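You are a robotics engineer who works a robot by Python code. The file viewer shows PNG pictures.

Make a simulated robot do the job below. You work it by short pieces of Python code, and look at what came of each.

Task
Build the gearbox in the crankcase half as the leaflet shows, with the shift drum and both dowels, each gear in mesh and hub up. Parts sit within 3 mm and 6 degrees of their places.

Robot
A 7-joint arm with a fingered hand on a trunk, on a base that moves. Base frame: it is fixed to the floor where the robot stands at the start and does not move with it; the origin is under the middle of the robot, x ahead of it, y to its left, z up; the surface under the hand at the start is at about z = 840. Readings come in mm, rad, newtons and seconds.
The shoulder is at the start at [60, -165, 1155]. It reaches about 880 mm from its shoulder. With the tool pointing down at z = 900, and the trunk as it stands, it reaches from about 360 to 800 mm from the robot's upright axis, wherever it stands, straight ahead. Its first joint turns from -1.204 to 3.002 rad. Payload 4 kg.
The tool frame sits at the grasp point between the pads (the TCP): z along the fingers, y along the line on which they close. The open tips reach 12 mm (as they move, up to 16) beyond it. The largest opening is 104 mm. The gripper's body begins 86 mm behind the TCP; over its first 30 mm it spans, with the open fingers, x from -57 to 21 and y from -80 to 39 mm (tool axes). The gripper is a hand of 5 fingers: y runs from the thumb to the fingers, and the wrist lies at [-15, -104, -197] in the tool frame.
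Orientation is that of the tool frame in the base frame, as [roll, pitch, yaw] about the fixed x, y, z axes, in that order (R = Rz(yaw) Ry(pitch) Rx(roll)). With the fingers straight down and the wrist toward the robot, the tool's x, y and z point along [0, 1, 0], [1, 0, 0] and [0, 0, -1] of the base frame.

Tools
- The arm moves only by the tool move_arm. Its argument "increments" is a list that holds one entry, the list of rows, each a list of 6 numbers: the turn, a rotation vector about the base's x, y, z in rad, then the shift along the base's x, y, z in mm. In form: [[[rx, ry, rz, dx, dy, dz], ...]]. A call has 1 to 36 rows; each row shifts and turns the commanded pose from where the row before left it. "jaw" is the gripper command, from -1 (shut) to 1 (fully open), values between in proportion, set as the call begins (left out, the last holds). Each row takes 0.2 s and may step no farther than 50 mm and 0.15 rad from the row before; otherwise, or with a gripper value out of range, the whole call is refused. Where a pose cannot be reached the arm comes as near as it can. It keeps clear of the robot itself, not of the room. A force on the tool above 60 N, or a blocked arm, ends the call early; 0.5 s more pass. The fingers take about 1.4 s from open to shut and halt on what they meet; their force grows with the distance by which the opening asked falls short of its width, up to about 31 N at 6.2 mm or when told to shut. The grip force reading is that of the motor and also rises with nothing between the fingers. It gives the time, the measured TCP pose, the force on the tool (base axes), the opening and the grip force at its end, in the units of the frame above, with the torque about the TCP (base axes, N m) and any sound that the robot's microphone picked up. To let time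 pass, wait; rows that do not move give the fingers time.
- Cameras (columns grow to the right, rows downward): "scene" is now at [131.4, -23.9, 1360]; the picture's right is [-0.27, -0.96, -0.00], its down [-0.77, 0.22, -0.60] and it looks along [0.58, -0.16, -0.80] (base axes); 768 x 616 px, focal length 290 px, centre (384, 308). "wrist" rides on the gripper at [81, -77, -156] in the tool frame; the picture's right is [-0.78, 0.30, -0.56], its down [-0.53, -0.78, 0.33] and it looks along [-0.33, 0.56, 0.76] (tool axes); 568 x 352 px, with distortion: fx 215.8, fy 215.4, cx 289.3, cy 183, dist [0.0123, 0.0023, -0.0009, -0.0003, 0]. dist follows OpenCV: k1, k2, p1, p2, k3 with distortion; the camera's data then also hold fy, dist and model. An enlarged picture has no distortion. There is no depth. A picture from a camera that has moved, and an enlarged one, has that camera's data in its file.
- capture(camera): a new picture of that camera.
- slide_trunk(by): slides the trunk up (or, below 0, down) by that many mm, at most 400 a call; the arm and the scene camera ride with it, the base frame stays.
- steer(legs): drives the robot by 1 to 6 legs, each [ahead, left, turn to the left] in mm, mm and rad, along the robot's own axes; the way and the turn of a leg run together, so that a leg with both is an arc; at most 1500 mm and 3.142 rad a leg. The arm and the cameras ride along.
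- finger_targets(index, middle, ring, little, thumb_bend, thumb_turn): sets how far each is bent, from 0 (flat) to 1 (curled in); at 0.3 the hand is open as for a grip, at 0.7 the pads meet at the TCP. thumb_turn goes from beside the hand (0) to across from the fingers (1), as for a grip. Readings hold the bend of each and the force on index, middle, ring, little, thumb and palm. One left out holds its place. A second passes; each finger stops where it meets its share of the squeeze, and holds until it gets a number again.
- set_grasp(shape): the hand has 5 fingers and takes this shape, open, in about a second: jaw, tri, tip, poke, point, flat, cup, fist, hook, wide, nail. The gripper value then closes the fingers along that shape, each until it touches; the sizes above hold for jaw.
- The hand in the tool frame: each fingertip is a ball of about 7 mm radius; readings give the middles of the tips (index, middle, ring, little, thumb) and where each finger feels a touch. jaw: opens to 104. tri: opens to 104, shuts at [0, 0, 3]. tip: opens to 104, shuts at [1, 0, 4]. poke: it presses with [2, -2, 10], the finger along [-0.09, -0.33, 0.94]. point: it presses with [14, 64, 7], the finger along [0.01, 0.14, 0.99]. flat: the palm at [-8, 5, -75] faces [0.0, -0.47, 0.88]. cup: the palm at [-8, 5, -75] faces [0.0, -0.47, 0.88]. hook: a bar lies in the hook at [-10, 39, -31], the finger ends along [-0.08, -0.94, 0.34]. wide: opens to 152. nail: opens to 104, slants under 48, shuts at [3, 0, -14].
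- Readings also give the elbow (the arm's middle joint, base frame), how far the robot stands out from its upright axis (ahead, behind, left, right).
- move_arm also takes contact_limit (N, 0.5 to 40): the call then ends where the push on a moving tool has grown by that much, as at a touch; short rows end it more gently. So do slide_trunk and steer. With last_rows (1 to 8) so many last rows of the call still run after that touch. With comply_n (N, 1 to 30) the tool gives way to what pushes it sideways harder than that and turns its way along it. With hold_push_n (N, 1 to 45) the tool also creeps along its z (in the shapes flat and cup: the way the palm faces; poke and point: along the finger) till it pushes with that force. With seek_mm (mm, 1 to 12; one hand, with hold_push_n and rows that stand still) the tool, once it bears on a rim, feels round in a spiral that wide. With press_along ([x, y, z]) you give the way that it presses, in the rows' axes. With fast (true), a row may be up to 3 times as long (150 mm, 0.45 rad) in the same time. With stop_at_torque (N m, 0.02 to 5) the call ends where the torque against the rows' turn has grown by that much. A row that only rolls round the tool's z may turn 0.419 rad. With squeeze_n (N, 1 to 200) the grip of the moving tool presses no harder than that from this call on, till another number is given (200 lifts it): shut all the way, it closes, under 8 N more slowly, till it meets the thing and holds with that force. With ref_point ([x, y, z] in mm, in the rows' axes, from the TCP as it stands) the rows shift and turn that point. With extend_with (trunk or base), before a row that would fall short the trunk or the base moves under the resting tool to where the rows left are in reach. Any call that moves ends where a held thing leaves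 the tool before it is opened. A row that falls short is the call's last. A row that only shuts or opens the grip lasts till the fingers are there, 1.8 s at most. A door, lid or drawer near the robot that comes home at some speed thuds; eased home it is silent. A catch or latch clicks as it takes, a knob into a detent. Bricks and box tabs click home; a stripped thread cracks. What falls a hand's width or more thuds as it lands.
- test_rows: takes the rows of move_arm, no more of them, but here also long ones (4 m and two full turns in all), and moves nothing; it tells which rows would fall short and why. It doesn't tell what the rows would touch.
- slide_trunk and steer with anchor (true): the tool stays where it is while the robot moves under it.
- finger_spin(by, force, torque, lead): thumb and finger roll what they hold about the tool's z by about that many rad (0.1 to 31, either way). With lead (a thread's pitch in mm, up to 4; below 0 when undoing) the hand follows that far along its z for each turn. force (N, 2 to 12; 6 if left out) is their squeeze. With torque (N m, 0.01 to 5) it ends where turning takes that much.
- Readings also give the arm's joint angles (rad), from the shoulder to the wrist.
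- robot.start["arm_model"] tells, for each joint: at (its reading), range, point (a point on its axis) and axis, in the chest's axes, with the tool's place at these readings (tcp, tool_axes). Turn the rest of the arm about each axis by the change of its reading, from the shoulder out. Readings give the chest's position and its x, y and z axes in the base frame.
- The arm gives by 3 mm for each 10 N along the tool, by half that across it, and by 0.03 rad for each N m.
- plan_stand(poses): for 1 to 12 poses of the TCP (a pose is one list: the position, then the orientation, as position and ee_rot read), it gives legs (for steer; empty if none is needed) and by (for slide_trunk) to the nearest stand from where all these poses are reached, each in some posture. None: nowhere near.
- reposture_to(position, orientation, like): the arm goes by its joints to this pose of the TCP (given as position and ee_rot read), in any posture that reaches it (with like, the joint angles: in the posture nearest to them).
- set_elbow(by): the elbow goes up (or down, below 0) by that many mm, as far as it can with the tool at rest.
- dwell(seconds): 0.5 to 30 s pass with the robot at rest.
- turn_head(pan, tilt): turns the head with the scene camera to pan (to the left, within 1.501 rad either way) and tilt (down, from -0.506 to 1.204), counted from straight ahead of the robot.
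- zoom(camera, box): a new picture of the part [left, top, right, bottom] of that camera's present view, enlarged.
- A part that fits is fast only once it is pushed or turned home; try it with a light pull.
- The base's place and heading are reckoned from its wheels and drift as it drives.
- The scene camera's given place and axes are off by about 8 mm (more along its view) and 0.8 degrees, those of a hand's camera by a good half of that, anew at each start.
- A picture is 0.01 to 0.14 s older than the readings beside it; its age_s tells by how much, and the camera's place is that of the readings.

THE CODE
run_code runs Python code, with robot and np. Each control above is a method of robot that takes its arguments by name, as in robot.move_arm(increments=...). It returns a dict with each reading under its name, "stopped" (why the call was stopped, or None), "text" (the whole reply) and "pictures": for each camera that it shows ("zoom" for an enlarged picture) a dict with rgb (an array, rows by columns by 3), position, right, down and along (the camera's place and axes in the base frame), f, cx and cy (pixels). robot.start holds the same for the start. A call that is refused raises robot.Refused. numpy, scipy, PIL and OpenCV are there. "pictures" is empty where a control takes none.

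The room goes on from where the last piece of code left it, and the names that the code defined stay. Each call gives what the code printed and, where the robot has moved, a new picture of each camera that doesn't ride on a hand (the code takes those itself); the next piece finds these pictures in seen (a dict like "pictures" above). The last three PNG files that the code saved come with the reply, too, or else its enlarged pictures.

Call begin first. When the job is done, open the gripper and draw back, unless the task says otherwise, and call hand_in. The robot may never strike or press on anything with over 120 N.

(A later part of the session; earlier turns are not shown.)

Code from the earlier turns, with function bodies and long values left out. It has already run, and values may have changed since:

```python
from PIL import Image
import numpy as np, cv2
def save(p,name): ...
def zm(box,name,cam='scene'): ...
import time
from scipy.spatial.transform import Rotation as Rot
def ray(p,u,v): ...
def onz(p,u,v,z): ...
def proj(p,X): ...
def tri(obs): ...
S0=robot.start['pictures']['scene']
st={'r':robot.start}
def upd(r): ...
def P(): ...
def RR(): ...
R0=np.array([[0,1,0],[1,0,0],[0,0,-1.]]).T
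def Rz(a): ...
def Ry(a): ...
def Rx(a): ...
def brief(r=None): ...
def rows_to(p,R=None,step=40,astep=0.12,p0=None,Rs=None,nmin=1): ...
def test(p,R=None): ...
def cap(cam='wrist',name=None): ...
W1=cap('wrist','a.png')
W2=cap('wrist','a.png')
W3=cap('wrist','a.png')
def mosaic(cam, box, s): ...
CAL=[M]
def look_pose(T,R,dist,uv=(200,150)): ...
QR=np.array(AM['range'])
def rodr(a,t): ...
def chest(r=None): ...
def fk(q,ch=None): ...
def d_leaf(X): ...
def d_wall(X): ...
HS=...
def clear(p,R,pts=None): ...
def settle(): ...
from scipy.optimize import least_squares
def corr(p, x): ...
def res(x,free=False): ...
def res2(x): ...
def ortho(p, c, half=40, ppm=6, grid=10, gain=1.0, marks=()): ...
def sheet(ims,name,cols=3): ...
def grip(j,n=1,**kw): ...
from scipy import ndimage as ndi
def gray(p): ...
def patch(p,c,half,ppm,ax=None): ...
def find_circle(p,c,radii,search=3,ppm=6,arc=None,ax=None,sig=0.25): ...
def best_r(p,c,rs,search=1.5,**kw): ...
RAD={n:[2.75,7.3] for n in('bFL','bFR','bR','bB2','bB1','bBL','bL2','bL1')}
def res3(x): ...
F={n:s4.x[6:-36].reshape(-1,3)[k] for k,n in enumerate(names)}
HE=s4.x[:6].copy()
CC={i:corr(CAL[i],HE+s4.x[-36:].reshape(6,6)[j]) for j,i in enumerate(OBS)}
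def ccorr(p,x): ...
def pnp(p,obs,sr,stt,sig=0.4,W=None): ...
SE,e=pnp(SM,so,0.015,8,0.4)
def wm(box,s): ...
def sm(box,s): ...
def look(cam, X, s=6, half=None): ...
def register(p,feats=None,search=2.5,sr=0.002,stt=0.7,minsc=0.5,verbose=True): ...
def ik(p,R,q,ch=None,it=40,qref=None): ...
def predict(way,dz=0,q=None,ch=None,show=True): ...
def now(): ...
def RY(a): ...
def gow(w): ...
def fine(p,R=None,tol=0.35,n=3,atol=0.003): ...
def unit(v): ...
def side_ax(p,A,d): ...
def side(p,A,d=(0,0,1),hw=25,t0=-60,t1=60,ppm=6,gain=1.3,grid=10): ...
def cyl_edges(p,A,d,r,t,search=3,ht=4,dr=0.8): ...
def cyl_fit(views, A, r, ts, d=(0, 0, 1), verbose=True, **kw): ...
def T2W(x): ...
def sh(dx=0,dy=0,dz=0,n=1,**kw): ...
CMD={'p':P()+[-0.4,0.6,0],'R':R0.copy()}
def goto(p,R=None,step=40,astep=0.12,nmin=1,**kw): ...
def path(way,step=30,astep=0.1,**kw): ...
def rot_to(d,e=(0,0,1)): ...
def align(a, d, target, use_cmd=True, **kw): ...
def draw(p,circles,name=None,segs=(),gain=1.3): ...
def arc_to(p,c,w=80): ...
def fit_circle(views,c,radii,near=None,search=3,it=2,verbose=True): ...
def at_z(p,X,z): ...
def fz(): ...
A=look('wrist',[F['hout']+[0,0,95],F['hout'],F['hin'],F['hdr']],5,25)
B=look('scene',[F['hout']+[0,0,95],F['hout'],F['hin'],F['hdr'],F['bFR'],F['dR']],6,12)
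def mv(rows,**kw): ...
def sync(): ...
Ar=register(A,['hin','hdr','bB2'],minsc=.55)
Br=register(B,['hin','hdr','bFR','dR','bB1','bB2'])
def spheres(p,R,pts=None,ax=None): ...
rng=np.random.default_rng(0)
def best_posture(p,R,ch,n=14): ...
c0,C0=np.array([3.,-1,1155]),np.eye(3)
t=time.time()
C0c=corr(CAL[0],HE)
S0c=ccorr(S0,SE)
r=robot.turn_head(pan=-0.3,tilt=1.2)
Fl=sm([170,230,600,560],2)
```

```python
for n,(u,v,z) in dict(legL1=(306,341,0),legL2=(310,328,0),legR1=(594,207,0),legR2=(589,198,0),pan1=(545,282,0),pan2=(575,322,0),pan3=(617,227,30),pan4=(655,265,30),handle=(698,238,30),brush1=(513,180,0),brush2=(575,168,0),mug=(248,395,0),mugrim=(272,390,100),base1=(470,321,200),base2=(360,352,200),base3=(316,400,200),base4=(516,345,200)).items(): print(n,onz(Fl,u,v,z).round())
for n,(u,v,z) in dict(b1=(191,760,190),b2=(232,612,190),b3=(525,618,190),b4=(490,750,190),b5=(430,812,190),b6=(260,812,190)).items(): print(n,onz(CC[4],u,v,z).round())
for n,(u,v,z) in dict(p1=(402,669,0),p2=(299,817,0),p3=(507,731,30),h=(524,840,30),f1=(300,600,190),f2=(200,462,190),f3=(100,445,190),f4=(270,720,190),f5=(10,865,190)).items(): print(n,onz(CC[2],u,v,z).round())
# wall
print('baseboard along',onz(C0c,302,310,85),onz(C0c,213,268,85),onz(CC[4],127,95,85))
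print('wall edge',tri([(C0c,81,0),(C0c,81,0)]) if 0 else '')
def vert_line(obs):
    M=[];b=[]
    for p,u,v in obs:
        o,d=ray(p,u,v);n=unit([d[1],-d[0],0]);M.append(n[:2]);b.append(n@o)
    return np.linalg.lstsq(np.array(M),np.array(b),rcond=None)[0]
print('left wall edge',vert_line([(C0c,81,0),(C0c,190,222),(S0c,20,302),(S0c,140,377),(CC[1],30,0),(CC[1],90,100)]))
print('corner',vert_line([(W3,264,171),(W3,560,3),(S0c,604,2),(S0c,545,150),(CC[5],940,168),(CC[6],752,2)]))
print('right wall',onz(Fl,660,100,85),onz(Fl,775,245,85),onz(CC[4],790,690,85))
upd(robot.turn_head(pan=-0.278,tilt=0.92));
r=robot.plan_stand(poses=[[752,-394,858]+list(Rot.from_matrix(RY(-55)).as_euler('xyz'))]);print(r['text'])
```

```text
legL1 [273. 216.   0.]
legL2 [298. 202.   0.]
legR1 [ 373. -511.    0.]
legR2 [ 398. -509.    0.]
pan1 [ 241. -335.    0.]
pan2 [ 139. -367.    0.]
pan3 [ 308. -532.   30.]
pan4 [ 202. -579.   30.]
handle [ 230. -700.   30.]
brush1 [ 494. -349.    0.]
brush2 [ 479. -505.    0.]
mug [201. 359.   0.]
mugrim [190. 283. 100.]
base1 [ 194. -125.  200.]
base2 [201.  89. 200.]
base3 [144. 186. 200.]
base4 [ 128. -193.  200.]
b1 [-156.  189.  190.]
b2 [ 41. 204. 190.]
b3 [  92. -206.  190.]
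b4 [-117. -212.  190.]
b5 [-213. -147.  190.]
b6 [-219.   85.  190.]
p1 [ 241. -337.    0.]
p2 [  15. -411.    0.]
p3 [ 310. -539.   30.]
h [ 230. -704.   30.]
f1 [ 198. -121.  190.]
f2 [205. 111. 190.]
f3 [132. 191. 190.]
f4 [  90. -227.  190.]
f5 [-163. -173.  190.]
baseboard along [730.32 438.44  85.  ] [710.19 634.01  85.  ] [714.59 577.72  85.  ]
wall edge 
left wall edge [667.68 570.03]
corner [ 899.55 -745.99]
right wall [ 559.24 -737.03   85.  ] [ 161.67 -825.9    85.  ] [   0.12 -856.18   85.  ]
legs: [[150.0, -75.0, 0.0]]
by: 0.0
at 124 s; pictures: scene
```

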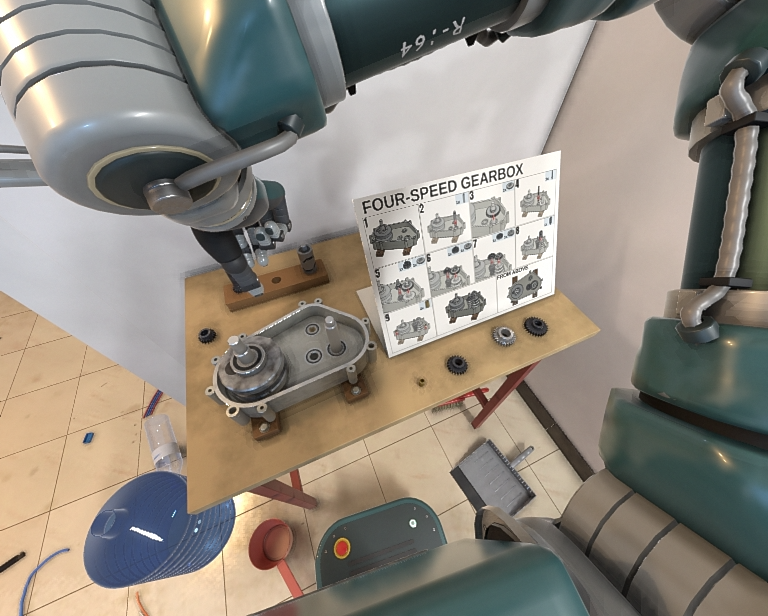

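```python
LA=np.array([385,-104,842.]);LB=np.array([444,-520,842.]);LD=np.array([540,-84,1106.]);WA=np.array([755,318,0.]);WN=np.array([-0.9917,-0.1289,0])
FAR=dict(A=[698,-170,856],B=[676,-301,856],C=[752,-394,856],D=[708,-478,850])
t=time.time()
for nm,p in FAR.items():
    for dx,dz in[(180,240),(250,240)]:
        L=[]
        for yaw in(-100,-80,-65,-50,50,70,90,110):
            o=best_posture(p,RY(yaw),(c0+[dx,-60,dz],C0),10);L.append((yaw,o[0][:2] if o else None))
        print(nm,dx,dz,L)
print(time.time()-t)
```

```text
A 180 240 [(-100, (45, -9)), (-80, (35, 14)), (-65, (21, 37)), (-50, (7, 65)), (50, (-16, 40)), (70, (13, 45)), (90, None), (110, (1, 27))]
A 250 240 [(-100, (78, -9)), (-80, (59, 14)), (-65, (38, 37)), (-50, (18, 65)), (50, (-19, 40)), (70, (27, 45)), (90, (42, 57)), (110, (42, 27))]
B 180 240 [(-100, (29, 30)), (-80, (-7, 53)), (-65, (-11, 76)), (-50, (-33, 103)), (50, (-43, 79)), (70, None), (90, (-47, 95)), (110, (-8, 61))]
B 250 240 [(-100, (43, 30)), (-80, (21, 53)), (-65, (-4, 76)), (-50, (-26, 103)), (50, (-41, 79)), (70, (-10, 84)), (90, (-14, 95)), (110, (-11, 66))]
C 180 240 [(-100, (35, -34)), (-80, (33, -11)), (-65, (16, 13)), (-50, (3, 40)), (50, (-12, 16)), (70, (-8, 20)), (90, None), (110, None)]
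C 250 240 [(-100, (54, -34)), (-80, (43, -11)), (-65, (34, 13)), (-50, (14, 40)), (50, (-2, 16)), (70, (-41, 20)), (90, (37, 21)), (110, (46, -17))]
D 180 240 [(-100, (11, 21)), (-80, (-22, 44)), (-65, (-1, 67)), (-50, (-35, 94)), (50, (-13, 70)), (70, None), (90, None), (110, None)]
D 250 240 [(-100, (24, 21)), (-80, (-7, 44)), (-65, (-30, 67)), (-50, (-32, 94)), (50, None), (70, (5, 75)), (90, None), (110, None)]
12.125816822052002
at 124 s; pictures: none, as the robot has not moved
```

```python
goto([620,120,1080],RY(-30));settle();now()
upd(robot.turn_head(pan=-0.1,tilt=0.55))
def overlay(p,name=None,S=None):
    pp,Rr,pts,ax=fk(st['r']['joint angles']);S=spheres(P(),RR(),pts) if S is None else S;im=p['rgb'].copy()
    for s in S:
        v=s[:3]-p['position'];D=np.linalg.norm(v)
        if D<=s[3] or v@p['along']<s[3]: continue
        e=v/D;e1=unit(np.cross(e,[0.1,0.2,1]));e2=np.cross(e,e1);sa=s[3]/D;th=np.linspace(0,2*np.pi,40)
        uv=proj(p,p['position']+100*(np.sqrt(1-sa*sa)*e+sa*(np.outer(np.cos(th),e1)+np.outer(np.sin(th),e2))))
        cv2.polylines(im,[np.clip(uv,-5000,5000).astype(np.int32)],True,(255,255,0),1,cv2.LINE_AA)
    for x in pts:
        if (x-p['position'])@p['along']>20: cv2.circle(im,tuple(proj(p,x).astype(int)),3,(255,0,0),-1)
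    if name: Image.fromarray(im).save(name)
    return im
overlay(sm([150,100,768,500],2),'a.png');
```

```text
q [2.026, -0.079, -1.883, 1.15, -1.66, 1.538, -1.445] elbow [367.7, -121.7, 1298.5] clear [162.  99.]
at 128 s; pictures: scene, a.png
```

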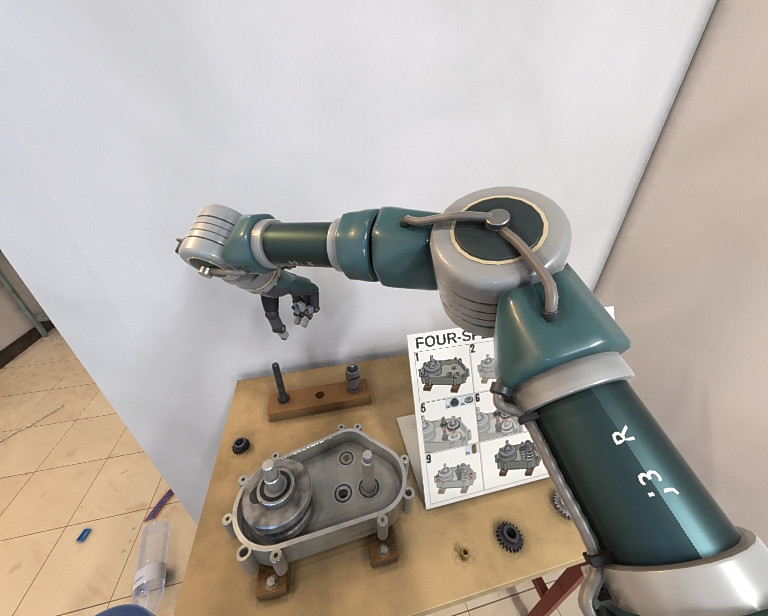

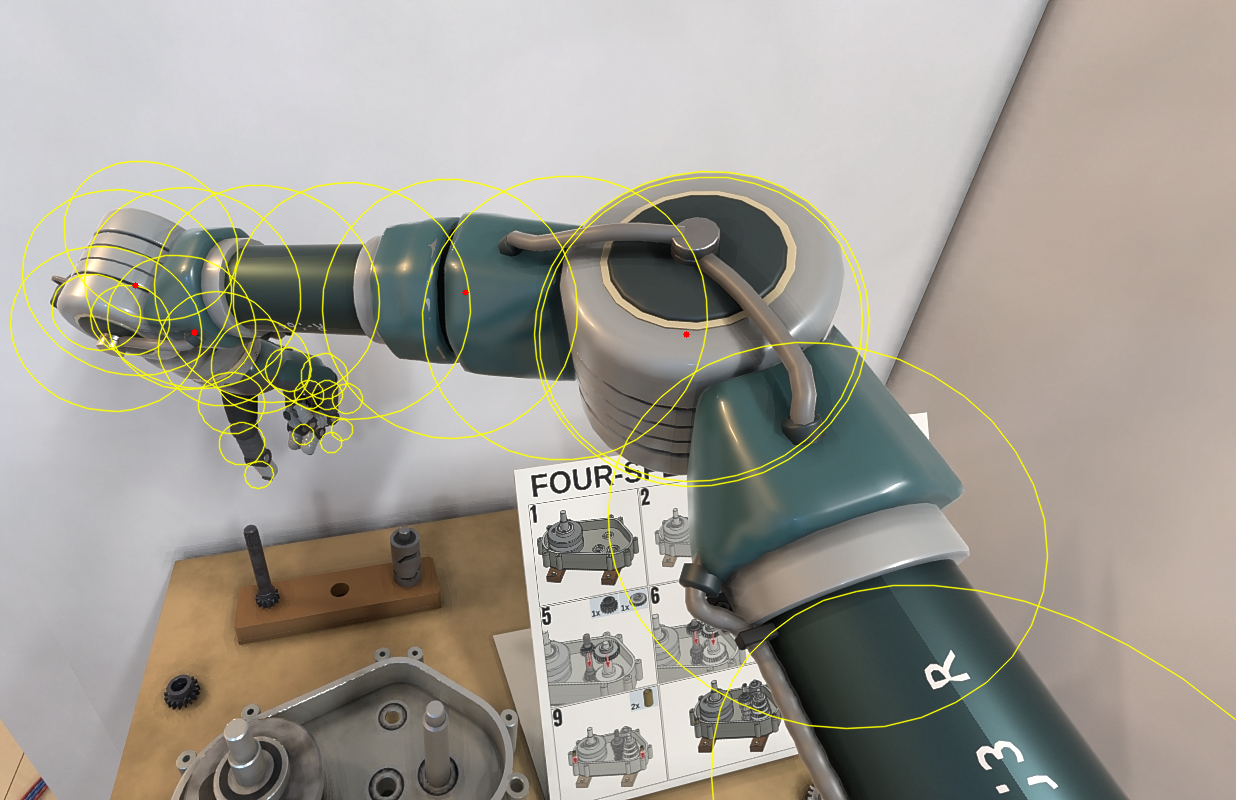

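```python
HS=np.array([[8,35,0,9],[-9,35,0,9],[0,-35,0,11],[8,52,-35,12],[-10,52,-35,12],[-28,25,-40,14],[-45,20,-48,13],[-25,-6,-58,9],[-37,-7,-65,9],[5,30,-75,18],[-38,25,-80,19],[0,-42,-35,15],[0,-42,-75,24],[-15,-15,-100,36],[-15,-55,-130,34],[-15,-80,-165,35],[84,-80,-162,26],[45,-80,-162,18]],float)
def spheres(p,R,pts=None):
    S=[np.c_[p+HS[:,:3]@R.T,HS[:,3]]]
    if pts is None: S.append([list(p+R@[-15,-104,-197])+[52]])
    else:
        t=np.linspace(0,1,6)[:,None];S.append(np.c_[pts[1]+(pts[3]-pts[1])*t,[60,55,48,48,50,62]])
        t=np.linspace(0,1,11)[1:,None];S.append(np.c_[pts[3]+(pts[5]-pts[3])*t,[50,44,42,40,38,38,38,40,44,52]])
    return np.vstack(S)
def opt_posture(p,R,ch,q0):
    from scipy.optimize import minimize
    def f(q):
        pp,Rr,pts,_=fk(q,ch);S=spheres(pp,Rr,pts);dl=d_leaf(S[:,:3])-S[:,3]
        lim=np.maximum(0,0.15-np.minimum(q-QR[:,0],QR[:,1]-q))
        return np.r_[(pp-p)*1.0,Rot.from_matrix(R@Rr.T).as_rotvec()*300,np.maximum(0,70-dl[len(HS):])*0.02,lim*10]
    s=least_squares(f,np.clip(q0,QR[:,0]+1e-3,QR[:,1]-1e-3),bounds=(QR[:,0],QR[:,1]),max_nfev=40);q=s.x
    pp,Rr,pts,_=fk(q,ch);return np.linalg.norm(s.fun[:6]),q,np.round(clear(pp,Rr,pts)),pts[3].round()
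seeds=[[1.4,0.2,-2.2,1.2,-2.2,0.6,-1.0],[1.4,0.2,-2.2,1.2,1.0,-0.6,1.0],[1.2,.5,-2.4,1.5,-1,0.6,-1],[1.0,0.3,0.,1.2,0,-0.5,0],[1.4,0.2,-2.2,1.2,2.5,0.6,1.0]]
t=time.time()
for dx,dz in[(170,240),(240,240)]:
  for nm,p in FAR.items():
    for yaw in(-85,-70,-55):
        o=[opt_posture(np.array(p,float),RY(yaw),(c0+[dx,-60,dz],C0),np.array(s)) for s in seeds[:3]];o=[x for x in o if x[0]<2];o.sort(key=lambda x:-x[2][0])
        print(nm,dx,yaw,[(x[2].tolist(),x[1].round(2).tolist(),x[3].tolist()) for x in o[:1]],[x[2][0] for x in o])
print(time.time()-t)
```

```text
A 170 -85 [([53.0, 6.0], [1.32, 0.07, -2.42, 1.11, -1.75, 1.26, -0.38], [556.0, -237.0, 1298.0])] [np.float64(53.0), np.float64(53.0), np.float64(50.0)]
A 170 -70 [([39.0, 29.0], [1.34, 0.12, -2.43, 1.24, -1.95, 1.21, -0.45], [557.0, -253.0, 1305.0])] [np.float64(39.0), np.float64(39.0), np.float64(39.0)]
A 170 -55 [([23.0, 56.0], [1.36, 0.18, -2.45, 1.35, -2.16, 1.15, -0.53], [556.0, -272.0, 1310.0])] [np.float64(23.0), np.float64(23.0), np.float64(23.0)]
B 170 -85 [([23.0, 45.0], [1.37, 0.39, -2.45, 1.33, -1.95, 1.18, -0.38], [539.0, -343.0, 1316.0])] [np.float64(23.0), np.float64(23.0), np.float64(23.0)]
B 170 -70 [([5.0, 67.0], [1.37, 0.45, -2.46, 1.43, -2.17, 1.13, -0.45], [533.0, -360.0, 1320.0])] [np.float64(5.0), np.float64(5.0), np.float64(5.0)]
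B 170 -55 [([-17.0, 95.0], [1.37, 0.51, -2.46, 1.52, -2.4, 1.08, -0.55], [523.0, -381.0, 1321.0])] [np.float64(-17.0), np.float64(-17.0), np.float64(-17.0)]
C 170 -85 [([50.0, -19.0], [1.3, 0.42, -2.43, 0.93, -1.83, 1.03, -0.77], [530.0, -352.0, 1298.0])] [np.float64(50.0), np.float64(50.0), np.float64(50.0)]
C 170 -70 [([36.0, 4.0], [1.33, 0.49, -2.43, 1.07, -2.05, 0.93, -0.81], [523.0, -374.0, 1309.0])] [np.float64(36.0), np.float64(36.0), np.float64(36.0)]
C 170 -55 [([21.0, 31.0], [1.35, 0.56, -2.44, 1.17, -2.26, 0.82, -0.87], [513.0, -396.0, 1316.0])] [np.float64(21.0), np.float64(21.0), np.float64(21.0)]
D 170 -85 [([12.0, 36.0], [1.31, 0.62, -2.44, 1.05, -1.95, 0.94, -0.75], [501.0, -412.0, 1308.0])] [np.float64(12.0), np.float64(12.0), np.float64(12.0)]
D 170 -70 [([-7.0, 59.0], [1.32, 0.69, -2.44, 1.16, -2.19, 0.84, -0.79], [488.0, -431.0, 1315.0])] [np.float64(-7.0), np.float64(-7.0), np.float64(-7.0)]
D 170 -55 [([-23.0, 86.0], [1.32, 0.76, -2.44, 1.22, -2.42, 0.73, -0.86], [473.0, -450.0, 1319.0])] [np.float64(-23.0), np.float64(-23.0), np.float64(-24.0)]
A 240 -85 [([77.0, 6.0], [1.34, 0.15, -2.42, 1.4, -1.86, 1.31, -0.15], [626.0, -261.0, 1304.0])] [np.float64(77.0), np.float64(72.0), np.float64(57.0)]
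A 240 -70 [([57.0, 29.0], [1.34, 0.19, -2.42, 1.5, -2.07, 1.3, -0.24], [624.0, -275.0, 1304.0])] [np.float64(57.0), np.float64(57.0), np.float64(55.0)]
A 240 -55 [([37.0, 56.0], [1.34, 0.24, -2.43, 1.59, -2.28, 1.28, -0.35], [621.0, -292.0, 1305.0])] [np.float64(37.0), np.float64(37.0), np.float64(37.0)]
B 240 -85 [([37.0, 45.0], [1.35, 0.49, -2.44, 1.59, -2.1, 1.26, -0.18], [596.0, -373.0, 1316.0])] [np.float64(37.0), np.float64(37.0), np.float64(33.0)]
B 240 -70 [([15.0, 67.0], [1.35, 0.54, -2.46, 1.67, -2.32, 1.24, -0.28], [588.0, -388.0, 1316.0])] [np.float64(15.0), np.float64(15.0), np.float64(15.0)]
B 240 -55 [([-7.0, 95.0], [1.34, 0.6, -2.47, 1.73, -2.54, 1.21, -0.41], [577.0, -406.0, 1316.0])] [np.float64(-7.0), np.float64(-7.0), np.float64(-7.0)]
C 240 -85 [([69.0, -19.0], [1.35, 0.58, -2.42, 1.29, -2.04, 1.1, -0.52], [582.0, -399.0, 1317.0])] [np.float64(69.0), np.float64(69.0), np.float64(69.0)]
C 240 -70 [([52.0, 4.0], [1.36, 0.64, -2.43, 1.38, -2.26, 1.03, -0.6], [571.0, -417.0, 1322.0])] [np.float64(52.0), np.float64(52.0), np.float64(52.0)]
C 240 -55 [([33.0, 31.0], [1.36, 0.71, -2.44, 1.46, -2.48, 0.94, -0.69], [558.0, -435.0, 1325.0])] [np.float64(33.0), np.float64(33.0), np.float64(33.0)]
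D 240 -85 [([23.0, 36.0], [1.34, 0.78, -2.44, 1.35, -2.18, 1.01, -0.54], [541.0, -454.0, 1323.0])] [np.float64(23.0), np.float64(23.0), np.float64(23.0)]
D 240 -70 [([3.0, 59.0], [1.34, 0.84, -2.45, 1.43, -2.41, 0.93, -0.61], [526.0, -470.0, 1327.0])] [np.float64(3.0), np.float64(3.0), np.float64(3.0)]
D 240 -55 [([-17.0, 86.0], [1.33, 0.91, -2.44, 1.48, -2.64, 0.84, -0.7], [508.0, -486.0, 1329.0])] [np.float64(-17.0), np.float64(-17.0), np.float64(-17.0)]
6.2515294551849365
at 128 s; pictures: none, as the robot has not moved
```

```python
upd(robot.turn_head(pan=-0.278,tilt=0.92));goto([480,100,1130],RY(0));settle()
G0=sm([400,305,560,400],6);save(G0,'a.png')
F['dk2']=fit_circle([G0,CC[3]],onz(CC[3],323,803,857),[12,8],search=4);print(best_r(G0,F['dk2'],np.arange(6,15,.1),1))
F['sv4']=fit_circle([G0,CC[2],CC[1]],onz(CC[2],741,772,857),[15,11],search=4);print(best_r(G0,F['sv4'],np.arange(8,18,.1),1))
F['dk3']=fit_circle([G0,CC[2],CC[1]],onz(CC[1],908,743,857),[12,8],search=4);print(best_r(G0,F['dk3'],np.arange(6,15,.1),1))
sheet([side(G0,np.r_[F[n][:2],850],(0,0,1),30,-45,45,6,1.8) for n in('dk2','sv4','dk3')]+[ortho(G0,np.r_[F[n][:2],850],30,6,10,1.8) for n in('dk2','sv4','dk3')],'b.png')
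```

```text
circle [ 340.11 -227.18  858.06] miss [0.08, 0.08] score [0.49, 0.59]
[(6.2, np.float64(0.44)), (7.6, np.float64(0.83)), (9.6, np.float64(0.48)), (11.5, np.float64(0.69)), (12.7, np.float64(0.37)), (13.1, np.float64(0.4))]
circle [ 374.68 -348.16  857.46] miss [0.11, 0.38, 0.26] score [0.53, 0.51, 0.52]
[(8.1, np.float64(0.38)), (8.6, np.float64(0.37)), (10.1, np.float64(0.8)), (12.4, np.float64(0.44)), (13.1, np.float64(0.38)), (14.8, np.float64(0.75))]
circle [ 377.9  -426.08  857.67] miss [0.34, 0.16, 0.5] score [0.51, 0.49, 0.48]
[(6.1, np.float64(0.35)), (6.3, np.float64(0.35)), (7.6, np.float64(0.83)), (9.6, np.float64(0.5)), (10.2, np.float64(0.43)), (11.6, np.float64(0.66)), (12.9, np.float64(0.25)), (13.8, np.float64(0.21)), (14.1, np.float64(0.22))]
at 131 s; pictures: scene, a.png, b.png
```

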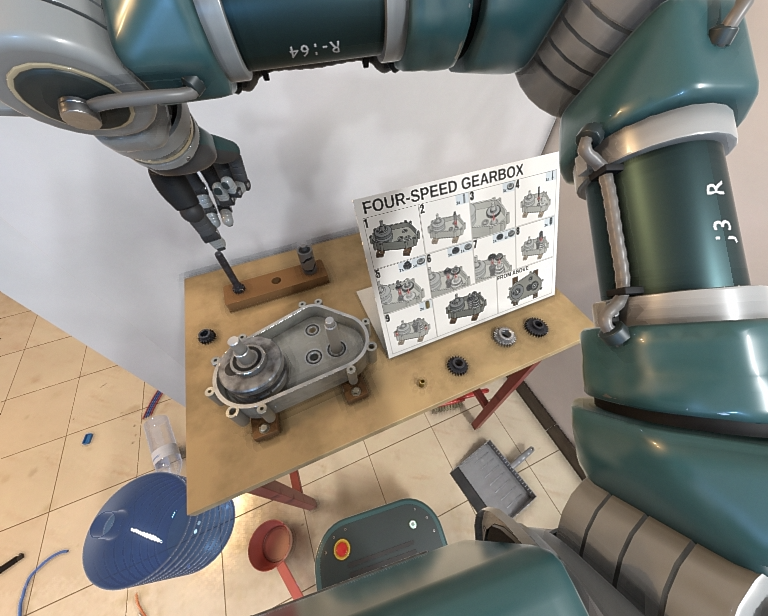

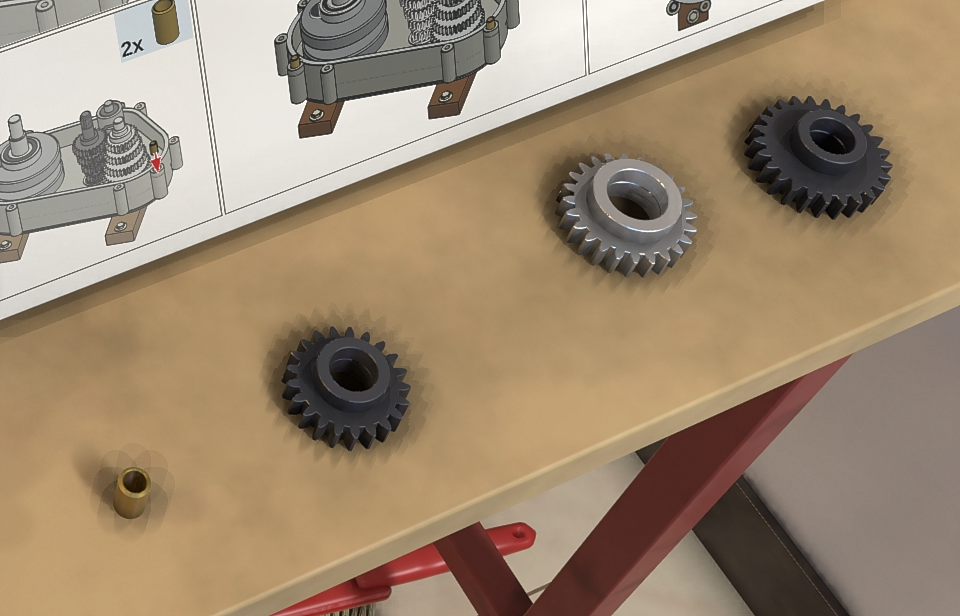

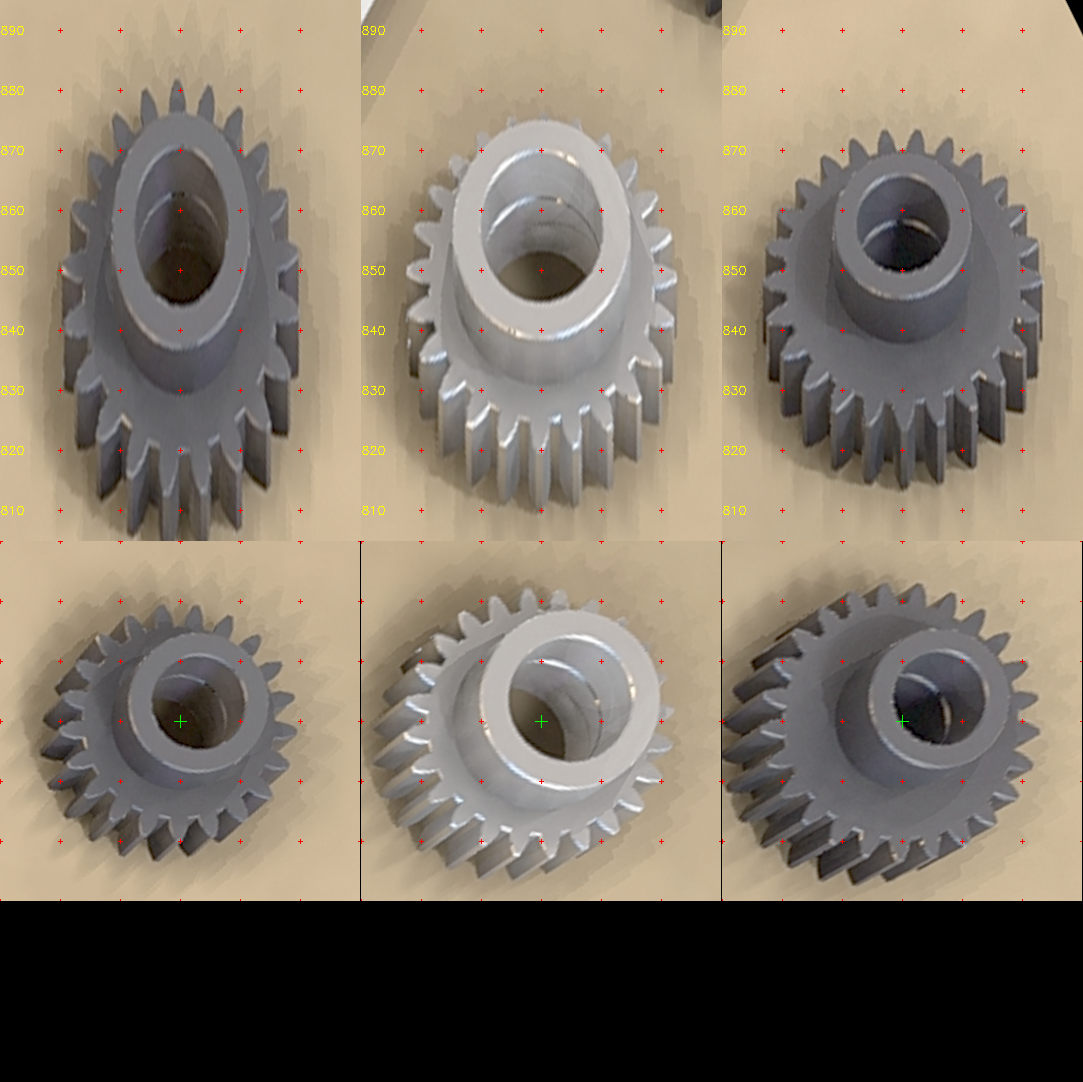

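```python
goto([430,60,1100],RY(0))
r=upd(robot.slide_trunk(by=240));sync();brief();print(r['chest position'],r['trunk travel left (down, up)'])
print(test([380,60,1200],Ry(40)@R0))
goto([380,60,1200],Ry(40)@R0);settle();now()
K1=wm([0,0,568,352],1.5);save(K1,'a.png')
goto([380,-60,1200],Rz(20)@Ry(45)@R0);settle();now()
K2=wm([0,0,568,352],1.5);save(K2,'b.png')
```

```text
stopped: None | time=135.3 position=[431.2, 58.4, 1338.9] ee_rot=[-3.141, 0.003, 1.563] ft_force=[0.1, -0.5, -0.2] ft_torque=[0.03, 0.0, -0.05] grip_width=31.1 gripper_force=0.1 finger forces=[0.0, 0.0, 0.0, 0.0, 0.0, 0.1]
[3.6, -2.2, 1394.7] [-891.0, 19.0]
every row is in reach
fingertips at the last pose, as now bent (base frame): [[394.0, 70.0, 1183.0], [394.0, 54.0, 1183.0], [409.0, 37.0, 1247.0], [412.0, 26.0, 1254.0], [359.0, 62.0, 1214.0]]
q [1.775, 0.363, -1.724, 1.885, -1.363, 1.44, -1.653] elbow [380.1, -266.3, 1457.6] clear [179. 312.]
q [1.763, 0.628, -1.74, 1.957, -1.333, 1.543, -2.187] elbow [341.1, -348.8, 1446.0] clear [125. 303.]
at 139 s; pictures: scene, a.png, b.png
```

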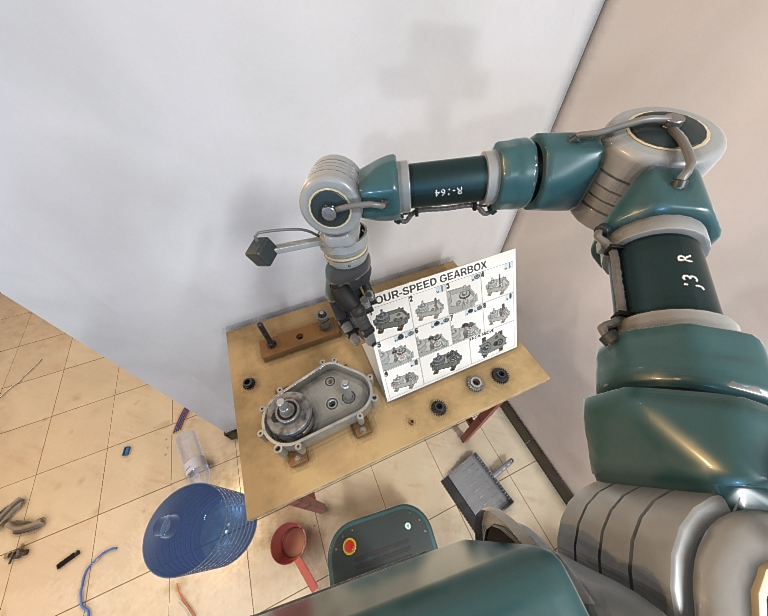

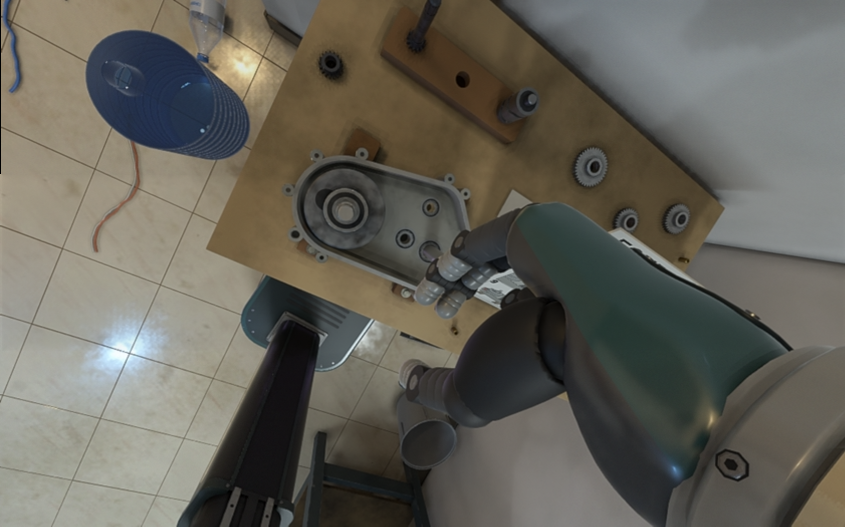

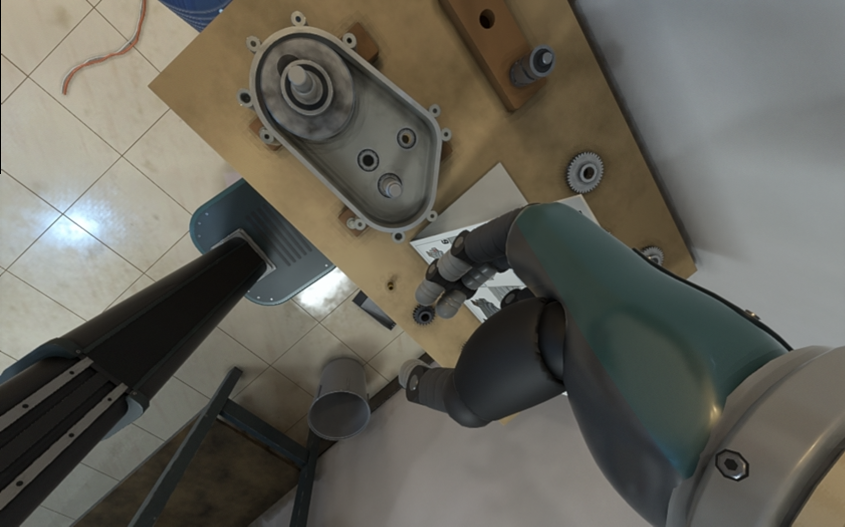

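```python
goto([400,40,1260],RY(-40));now()
r=upd(robot.steer(legs=[[0,-65,0]]));print(r['stopped'],r['robot x, y, heading'])
r=upd(robot.steer(legs=[[110,0,0]]));print(r['stopped'],r['robot x, y, heading']);sync();brief();now()
Fl=sm([200,330,560,616],2);save(Fl,'a.png')
```

```text
q [2.065, 0.171, -1.777, 2.096, -1.567, 1.775, -0.609] elbow [361.7, -204.1, 1553.1] clear [211. 338.]
None [-1.1, -64.3, -0.003]
None [108.2, -60.8, -0.004]
stopped: None | time=145.6 position=[509.7, -24.3, 1261.2] ee_rot=[3.141, -0.002, 0.875] ft_force=[0.2, -0.5, -0.2] ft_torque=[0.0, -0.03, -0.01] grip_width=31.1 gripper_force=0.0 finger forces=[0.0, 0.1, 0.0, 0.1, 0.1, 0.0]
q [2.065, 0.171, -1.775, 2.098, -1.567, 1.775, -0.611] elbow [467.4, -268.2, 1554.7] clear [151. 238.]
at 146 s; pictures: scene, a.png
```

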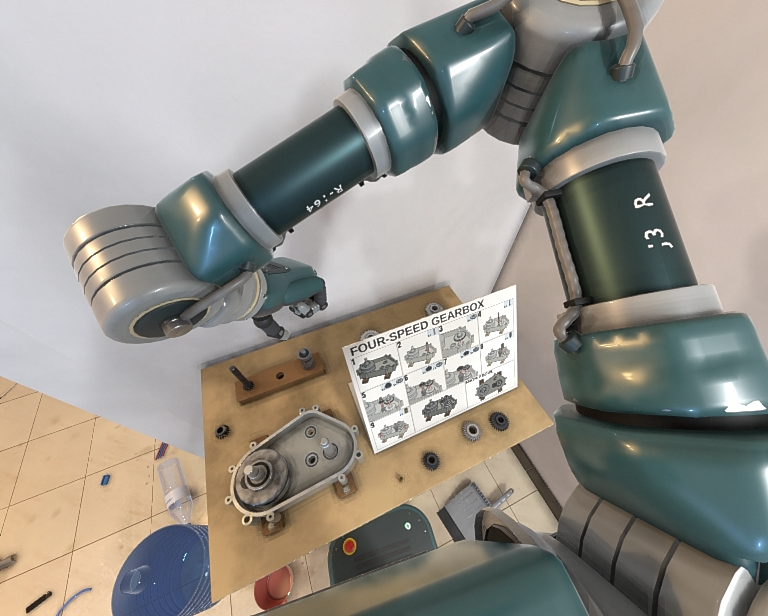

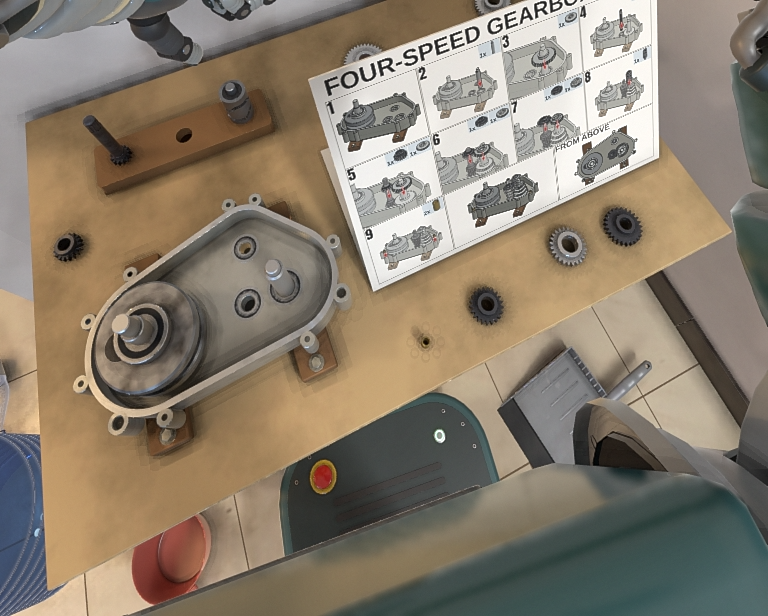

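```python
r=upd(robot.steer(legs=[[140,0,0]]));print(r['stopped'],r['robot x, y, heading']);sync();brief();now()
upd(robot.turn_head(pan=-0.2,tilt=1.15));
F['dk1']=np.array([541.5,247.5,857.5]);F['tin']=np.array([631.0,174.4,978.]);F['tdr']=np.array([651.8,16.0,943.])
for n,v in FAR.items(): F['far'+n]=np.array(v,float)
F['LA'],F['LB'],F['LD'],F['WA']=LA,LB,LD,WA;F['WB']=WA+np.cross([0,0,1.],WN)*1000
F0={k:v.copy() for k,v in F.items()}
def set_frame(th,t):
    global LA,LB,LD,WA,WN,FRAME
    FRAME=(th,np.array(t));Q=Rz(np.degrees(th));c=F0['hout']
    for k in F0: F[k]=c+Q@(F0[k]-c)+t
    LA,LB,LD,WA=F['LA'],F['LB'],F['LD'],F['WA'];WN=np.cross(unit(F['WB']-WA),[0,0,1.])
def keep(n,X):
    th,t=FRAME;c=F0['hout'];F[n]=np.array(X,float);F0[n]=c+Rz(-np.degrees(th))@(F[n]-t-c)
def reframe(views,search=8,minsc=0.5,feats=None):
    for srch in(search,2):
        a=[];b=[]
        for p in views:
            h,w=p['rgb'].shape[:2]
            for n in feats or RAD:
                uv=proj(p,F[n])
                if not(15<uv[0]<w-15 and 15<uv[1]<h-15): continue
                c,sc=find_circle(p,F[n],RAD[n],srch,ppm=4)
                if sc>minsc: a.append(F0[n]);b.append(c)
        a=np.array(a)-F0['hout'];b=np.array(b)-F0['hout']
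        f=lambda x:((a@Rz(np.degrees(x[0])).T+[x[1],x[2],0]-b)[:,:2]).ravel()
        d0=np.median(b-a,0);s=least_squares(lambda x:np.r_[f(x),x[0]*10],[0,d0[0],d0[1]],loss='cauchy',f_scale=0.5)
        set_frame(s.x[0],[s.x[1],s.x[2],0])
    print('frame',s.x*[1000,1,1],'n',len(a),'res',np.linalg.norm(f(s.x).reshape(-1,2),axis=1).round(1))
set_frame(0,[0,0,0]);print(WN)
B=look('scene',[F[n] for n in RAD],5,12);reframe([B]);draw(B,[(F[n],RAD[n][0]) for n in RAD],'a.png');
```

```text
None [246.9, -65.6, -0.001]
stopped: None | time=147.7 position=[649.4, -24.6, 1260.5] ee_rot=[3.141, -0.002, 0.875] ft_force=[-0.2, 0.5, 0.2] ft_torque=[0.03, 0.01, 0.01] grip_width=31.1 gripper_force=0.1 finger forces=[0.0, 0.0, 0.1, 0.0, 0.0, 0.1]
q [2.063, 0.171, -1.777, 2.096, -1.567, 1.775, -0.613] elbow [608.9, -270.0, 1555.6] clear [182.  99.]
[-0.99 -0.13  0.  ]
frame [-0.59 -1.51 -0.7 ] n 10 res [0.2 0.1 0.1 0.1 0.  0.3 0.2 0.1 0.2 0.2]
at 149 s; pictures: scene, a.png
```

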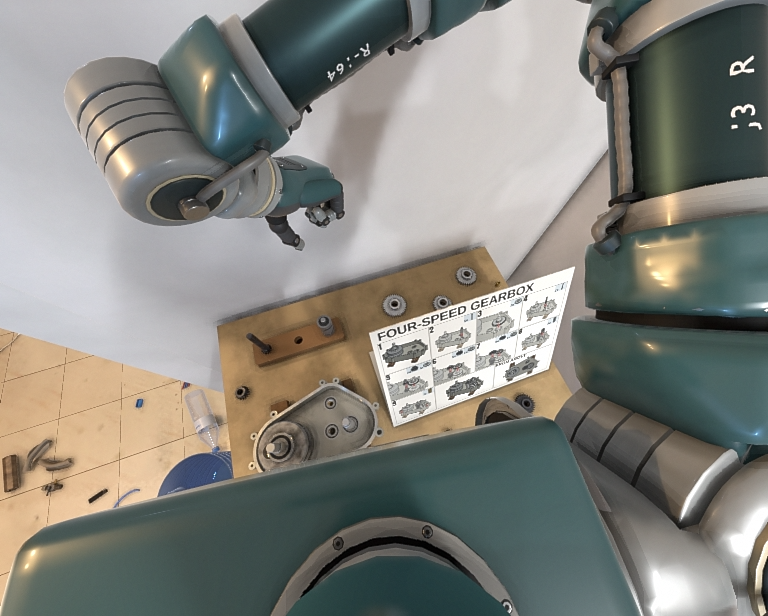

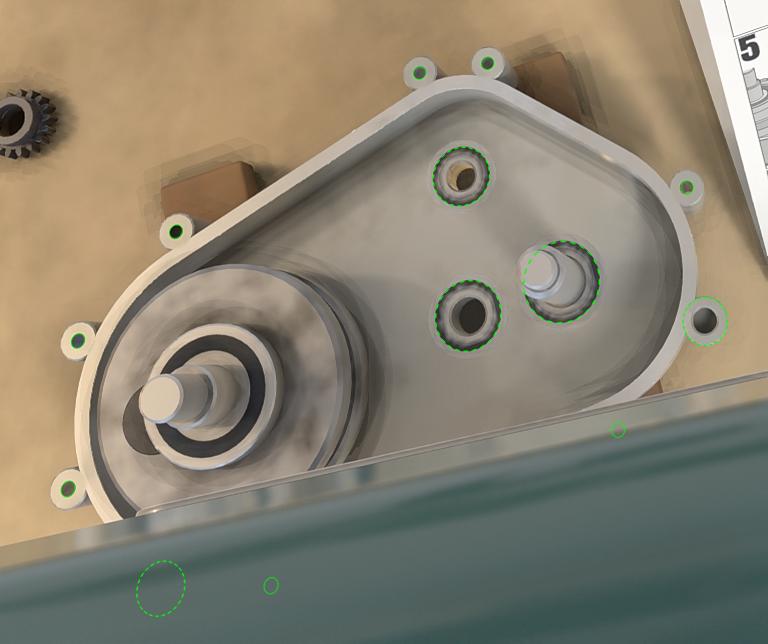

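```python
B2=look('scene',[F['farA'],F['farB'],F['farC'],F['farD']],6,16);save(B2,'b.png')
predict([([680,-330,1200],RY(-70))])
goto([680,-330,1200],RY(-70));settle();now()
A2=look('wrist',[F['farA'],F['farB'],F['farC'],F['farD']],4,25);save(A2,'a.png')
```

```text
to [ 680 -330 1200] err 0.0 q [ 2.09  1.01 -2.17  2.25 -1.9   1.76 -0.76] elbow [ 482. -508. 1484.] min clear leaf,wall [125.  66.]
q [2.133, 0.981, -2.227, 2.265, -1.88, 1.737, -0.726] elbow [485.2, -506.4, 1499.8] clear [125.  69.]
at 152 s; pictures: scene, b.png, a.png
```

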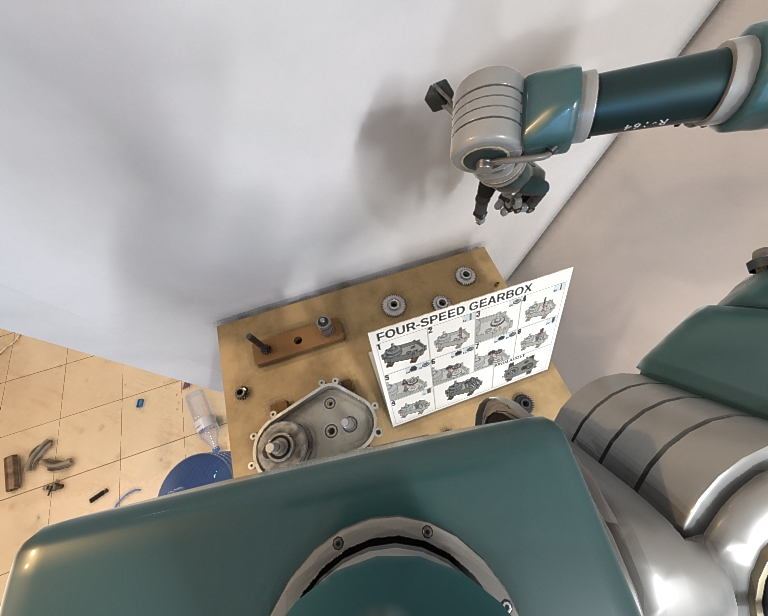

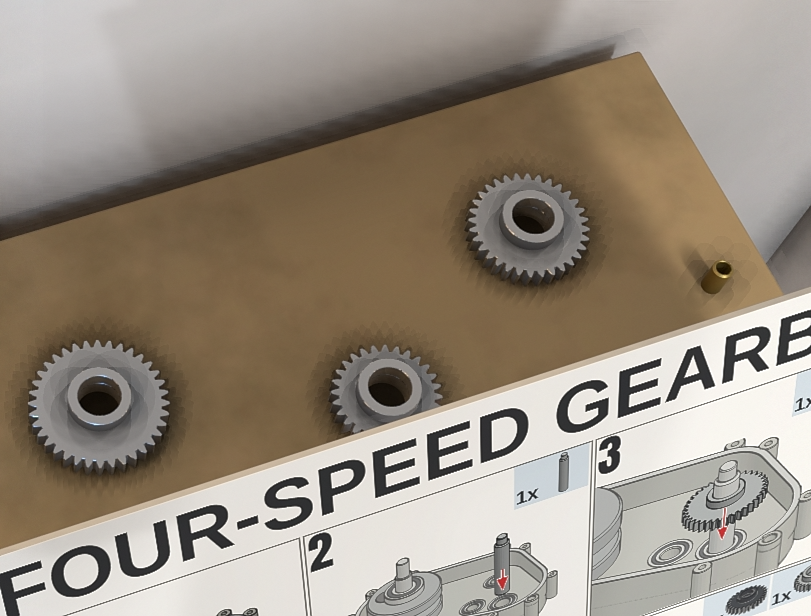

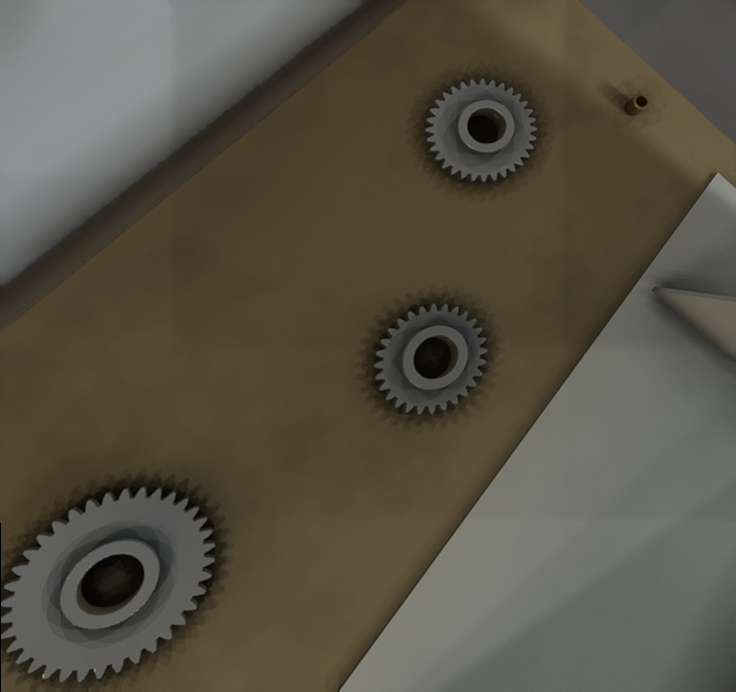

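```python
def teeth(p,c,N=None,rr=None,arc=None,rng_=(11,40)):
    # c: centre of the toothed face. returns tooth count, phase (deg of a bright/dark feature), strength
    th=np.radians(np.arange(0,360,0.5));best=[]
    m=np.ones_like(th) if arc is None else (((np.degrees(th)-arc[0])%360)<=(arc[1]-arc[0]))*1.
    for n in ([N] if N else range(*rng_)):
        r0=rr or n*1.75/2+0.3;acc=0
        for r in(r0-0.6,r0,r0+0.6):
            uv=proj(p,np.array(c)+r*np.c_[np.cos(th),np.sin(th),0*th]).astype(np.float32)
            g=cv2.remap(gray(p),uv[None,:,0],uv[None,:,1],cv2.INTER_CUBIC,borderMode=cv2.BORDER_REPLICATE)[0].mean(1)
            g=g-ndi.uniform_filter1d(g,int(720/n),mode='wrap');acc=acc+(m*g*np.exp(1j*n*th)).sum()/m.sum()/3
        best.append((round(abs(acc),3),n,round(np.degrees(np.angle(acc))/n%(360/n),2)))
    return sorted(best)[::-1][:2]
for n,uv in dict(farA=(110,584),farB=(435,357),farC=(486,126)).items():
    c=fit_circle([A2,B2],onz(A2,*uv,857.5),[14.8,10.2],search=4);keep(n,c)
    print(n,teeth(A2,c-[0,0,8]),teeth(B2,c-[0,0,8]))
c,e=tri([(A2,641,101),(B2,723,269)]);print(c,e);c=fit_circle([A2,B2],c,[3.4,4.8],search=1.5);keep('farD',c);print(best_r(B2,c,np.arange(2,7,.1),.5))
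sheet([ortho(A2,F[n]-[0,0,8],40,5,10,1.6) for n in('farA','farB','farC')]+[side(B2,np.r_[F['farD'][:2],850],(0,0,1),25,-25,25,8)],'a.png')
print('plate corner',onz(A2,717,173,843),onz(A2,340,690,843),'gusset',onz(A2,655,290,845),'edge',onz(A2,580,2,839.5),onz(A2,734,143,839.5))
```

```text
circle [ 696.5  -172.47  858.05] miss [0.21, 0.21] score [0.82, 0.78]
farA [(np.float64(0.345), 36, np.float64(8.78)), (np.float64(0.081), 37, np.float64(6.14))] [(np.float64(0.264), 36, np.float64(8.99)), (np.float64(0.044), 35, np.float64(2.7))]
circle [ 674.29 -304.95  858.73] miss [0.21, 0.21] score [0.81, 0.77]
farB [(np.float64(0.269), 28, np.float64(11.51)), (np.float64(0.032), 27, np.float64(9.37))] [(np.float64(0.134), 28, np.float64(11.76)), (np.float64(0.045), 27, np.float64(11.29))]
circle [ 748.63 -398.19  859.28] miss [0.3, 0.3] score [0.79, 0.79]
farC [(np.float64(0.237), 32, np.float64(5.81)), (np.float64(0.065), 31, np.float64(2.77))] [(np.float64(0.229), 32, np.float64(5.85)), (np.float64(0.05), 33, np.float64(8.57))]
[ 702.94 -478.11  858.76] [0.21, 0.21]
circle [ 703.24 -478.    858.86] miss [0.15, 0.15] score [0.64, 0.69]
[(2.2, np.float64(0.45)), (3.4, np.float64(0.88)), (4.4, np.float64(0.72))]
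plate corner [ 634.4  -493.35  843.  ] [ 594.35 -194.59  843.  ] gusset [ 612.36 -411.97  845.  ] edge [ 775.36 -501.13  839.5 ] [ 639.75 -519.15  839.5 ]
at 152 s; pictures: a.png
```

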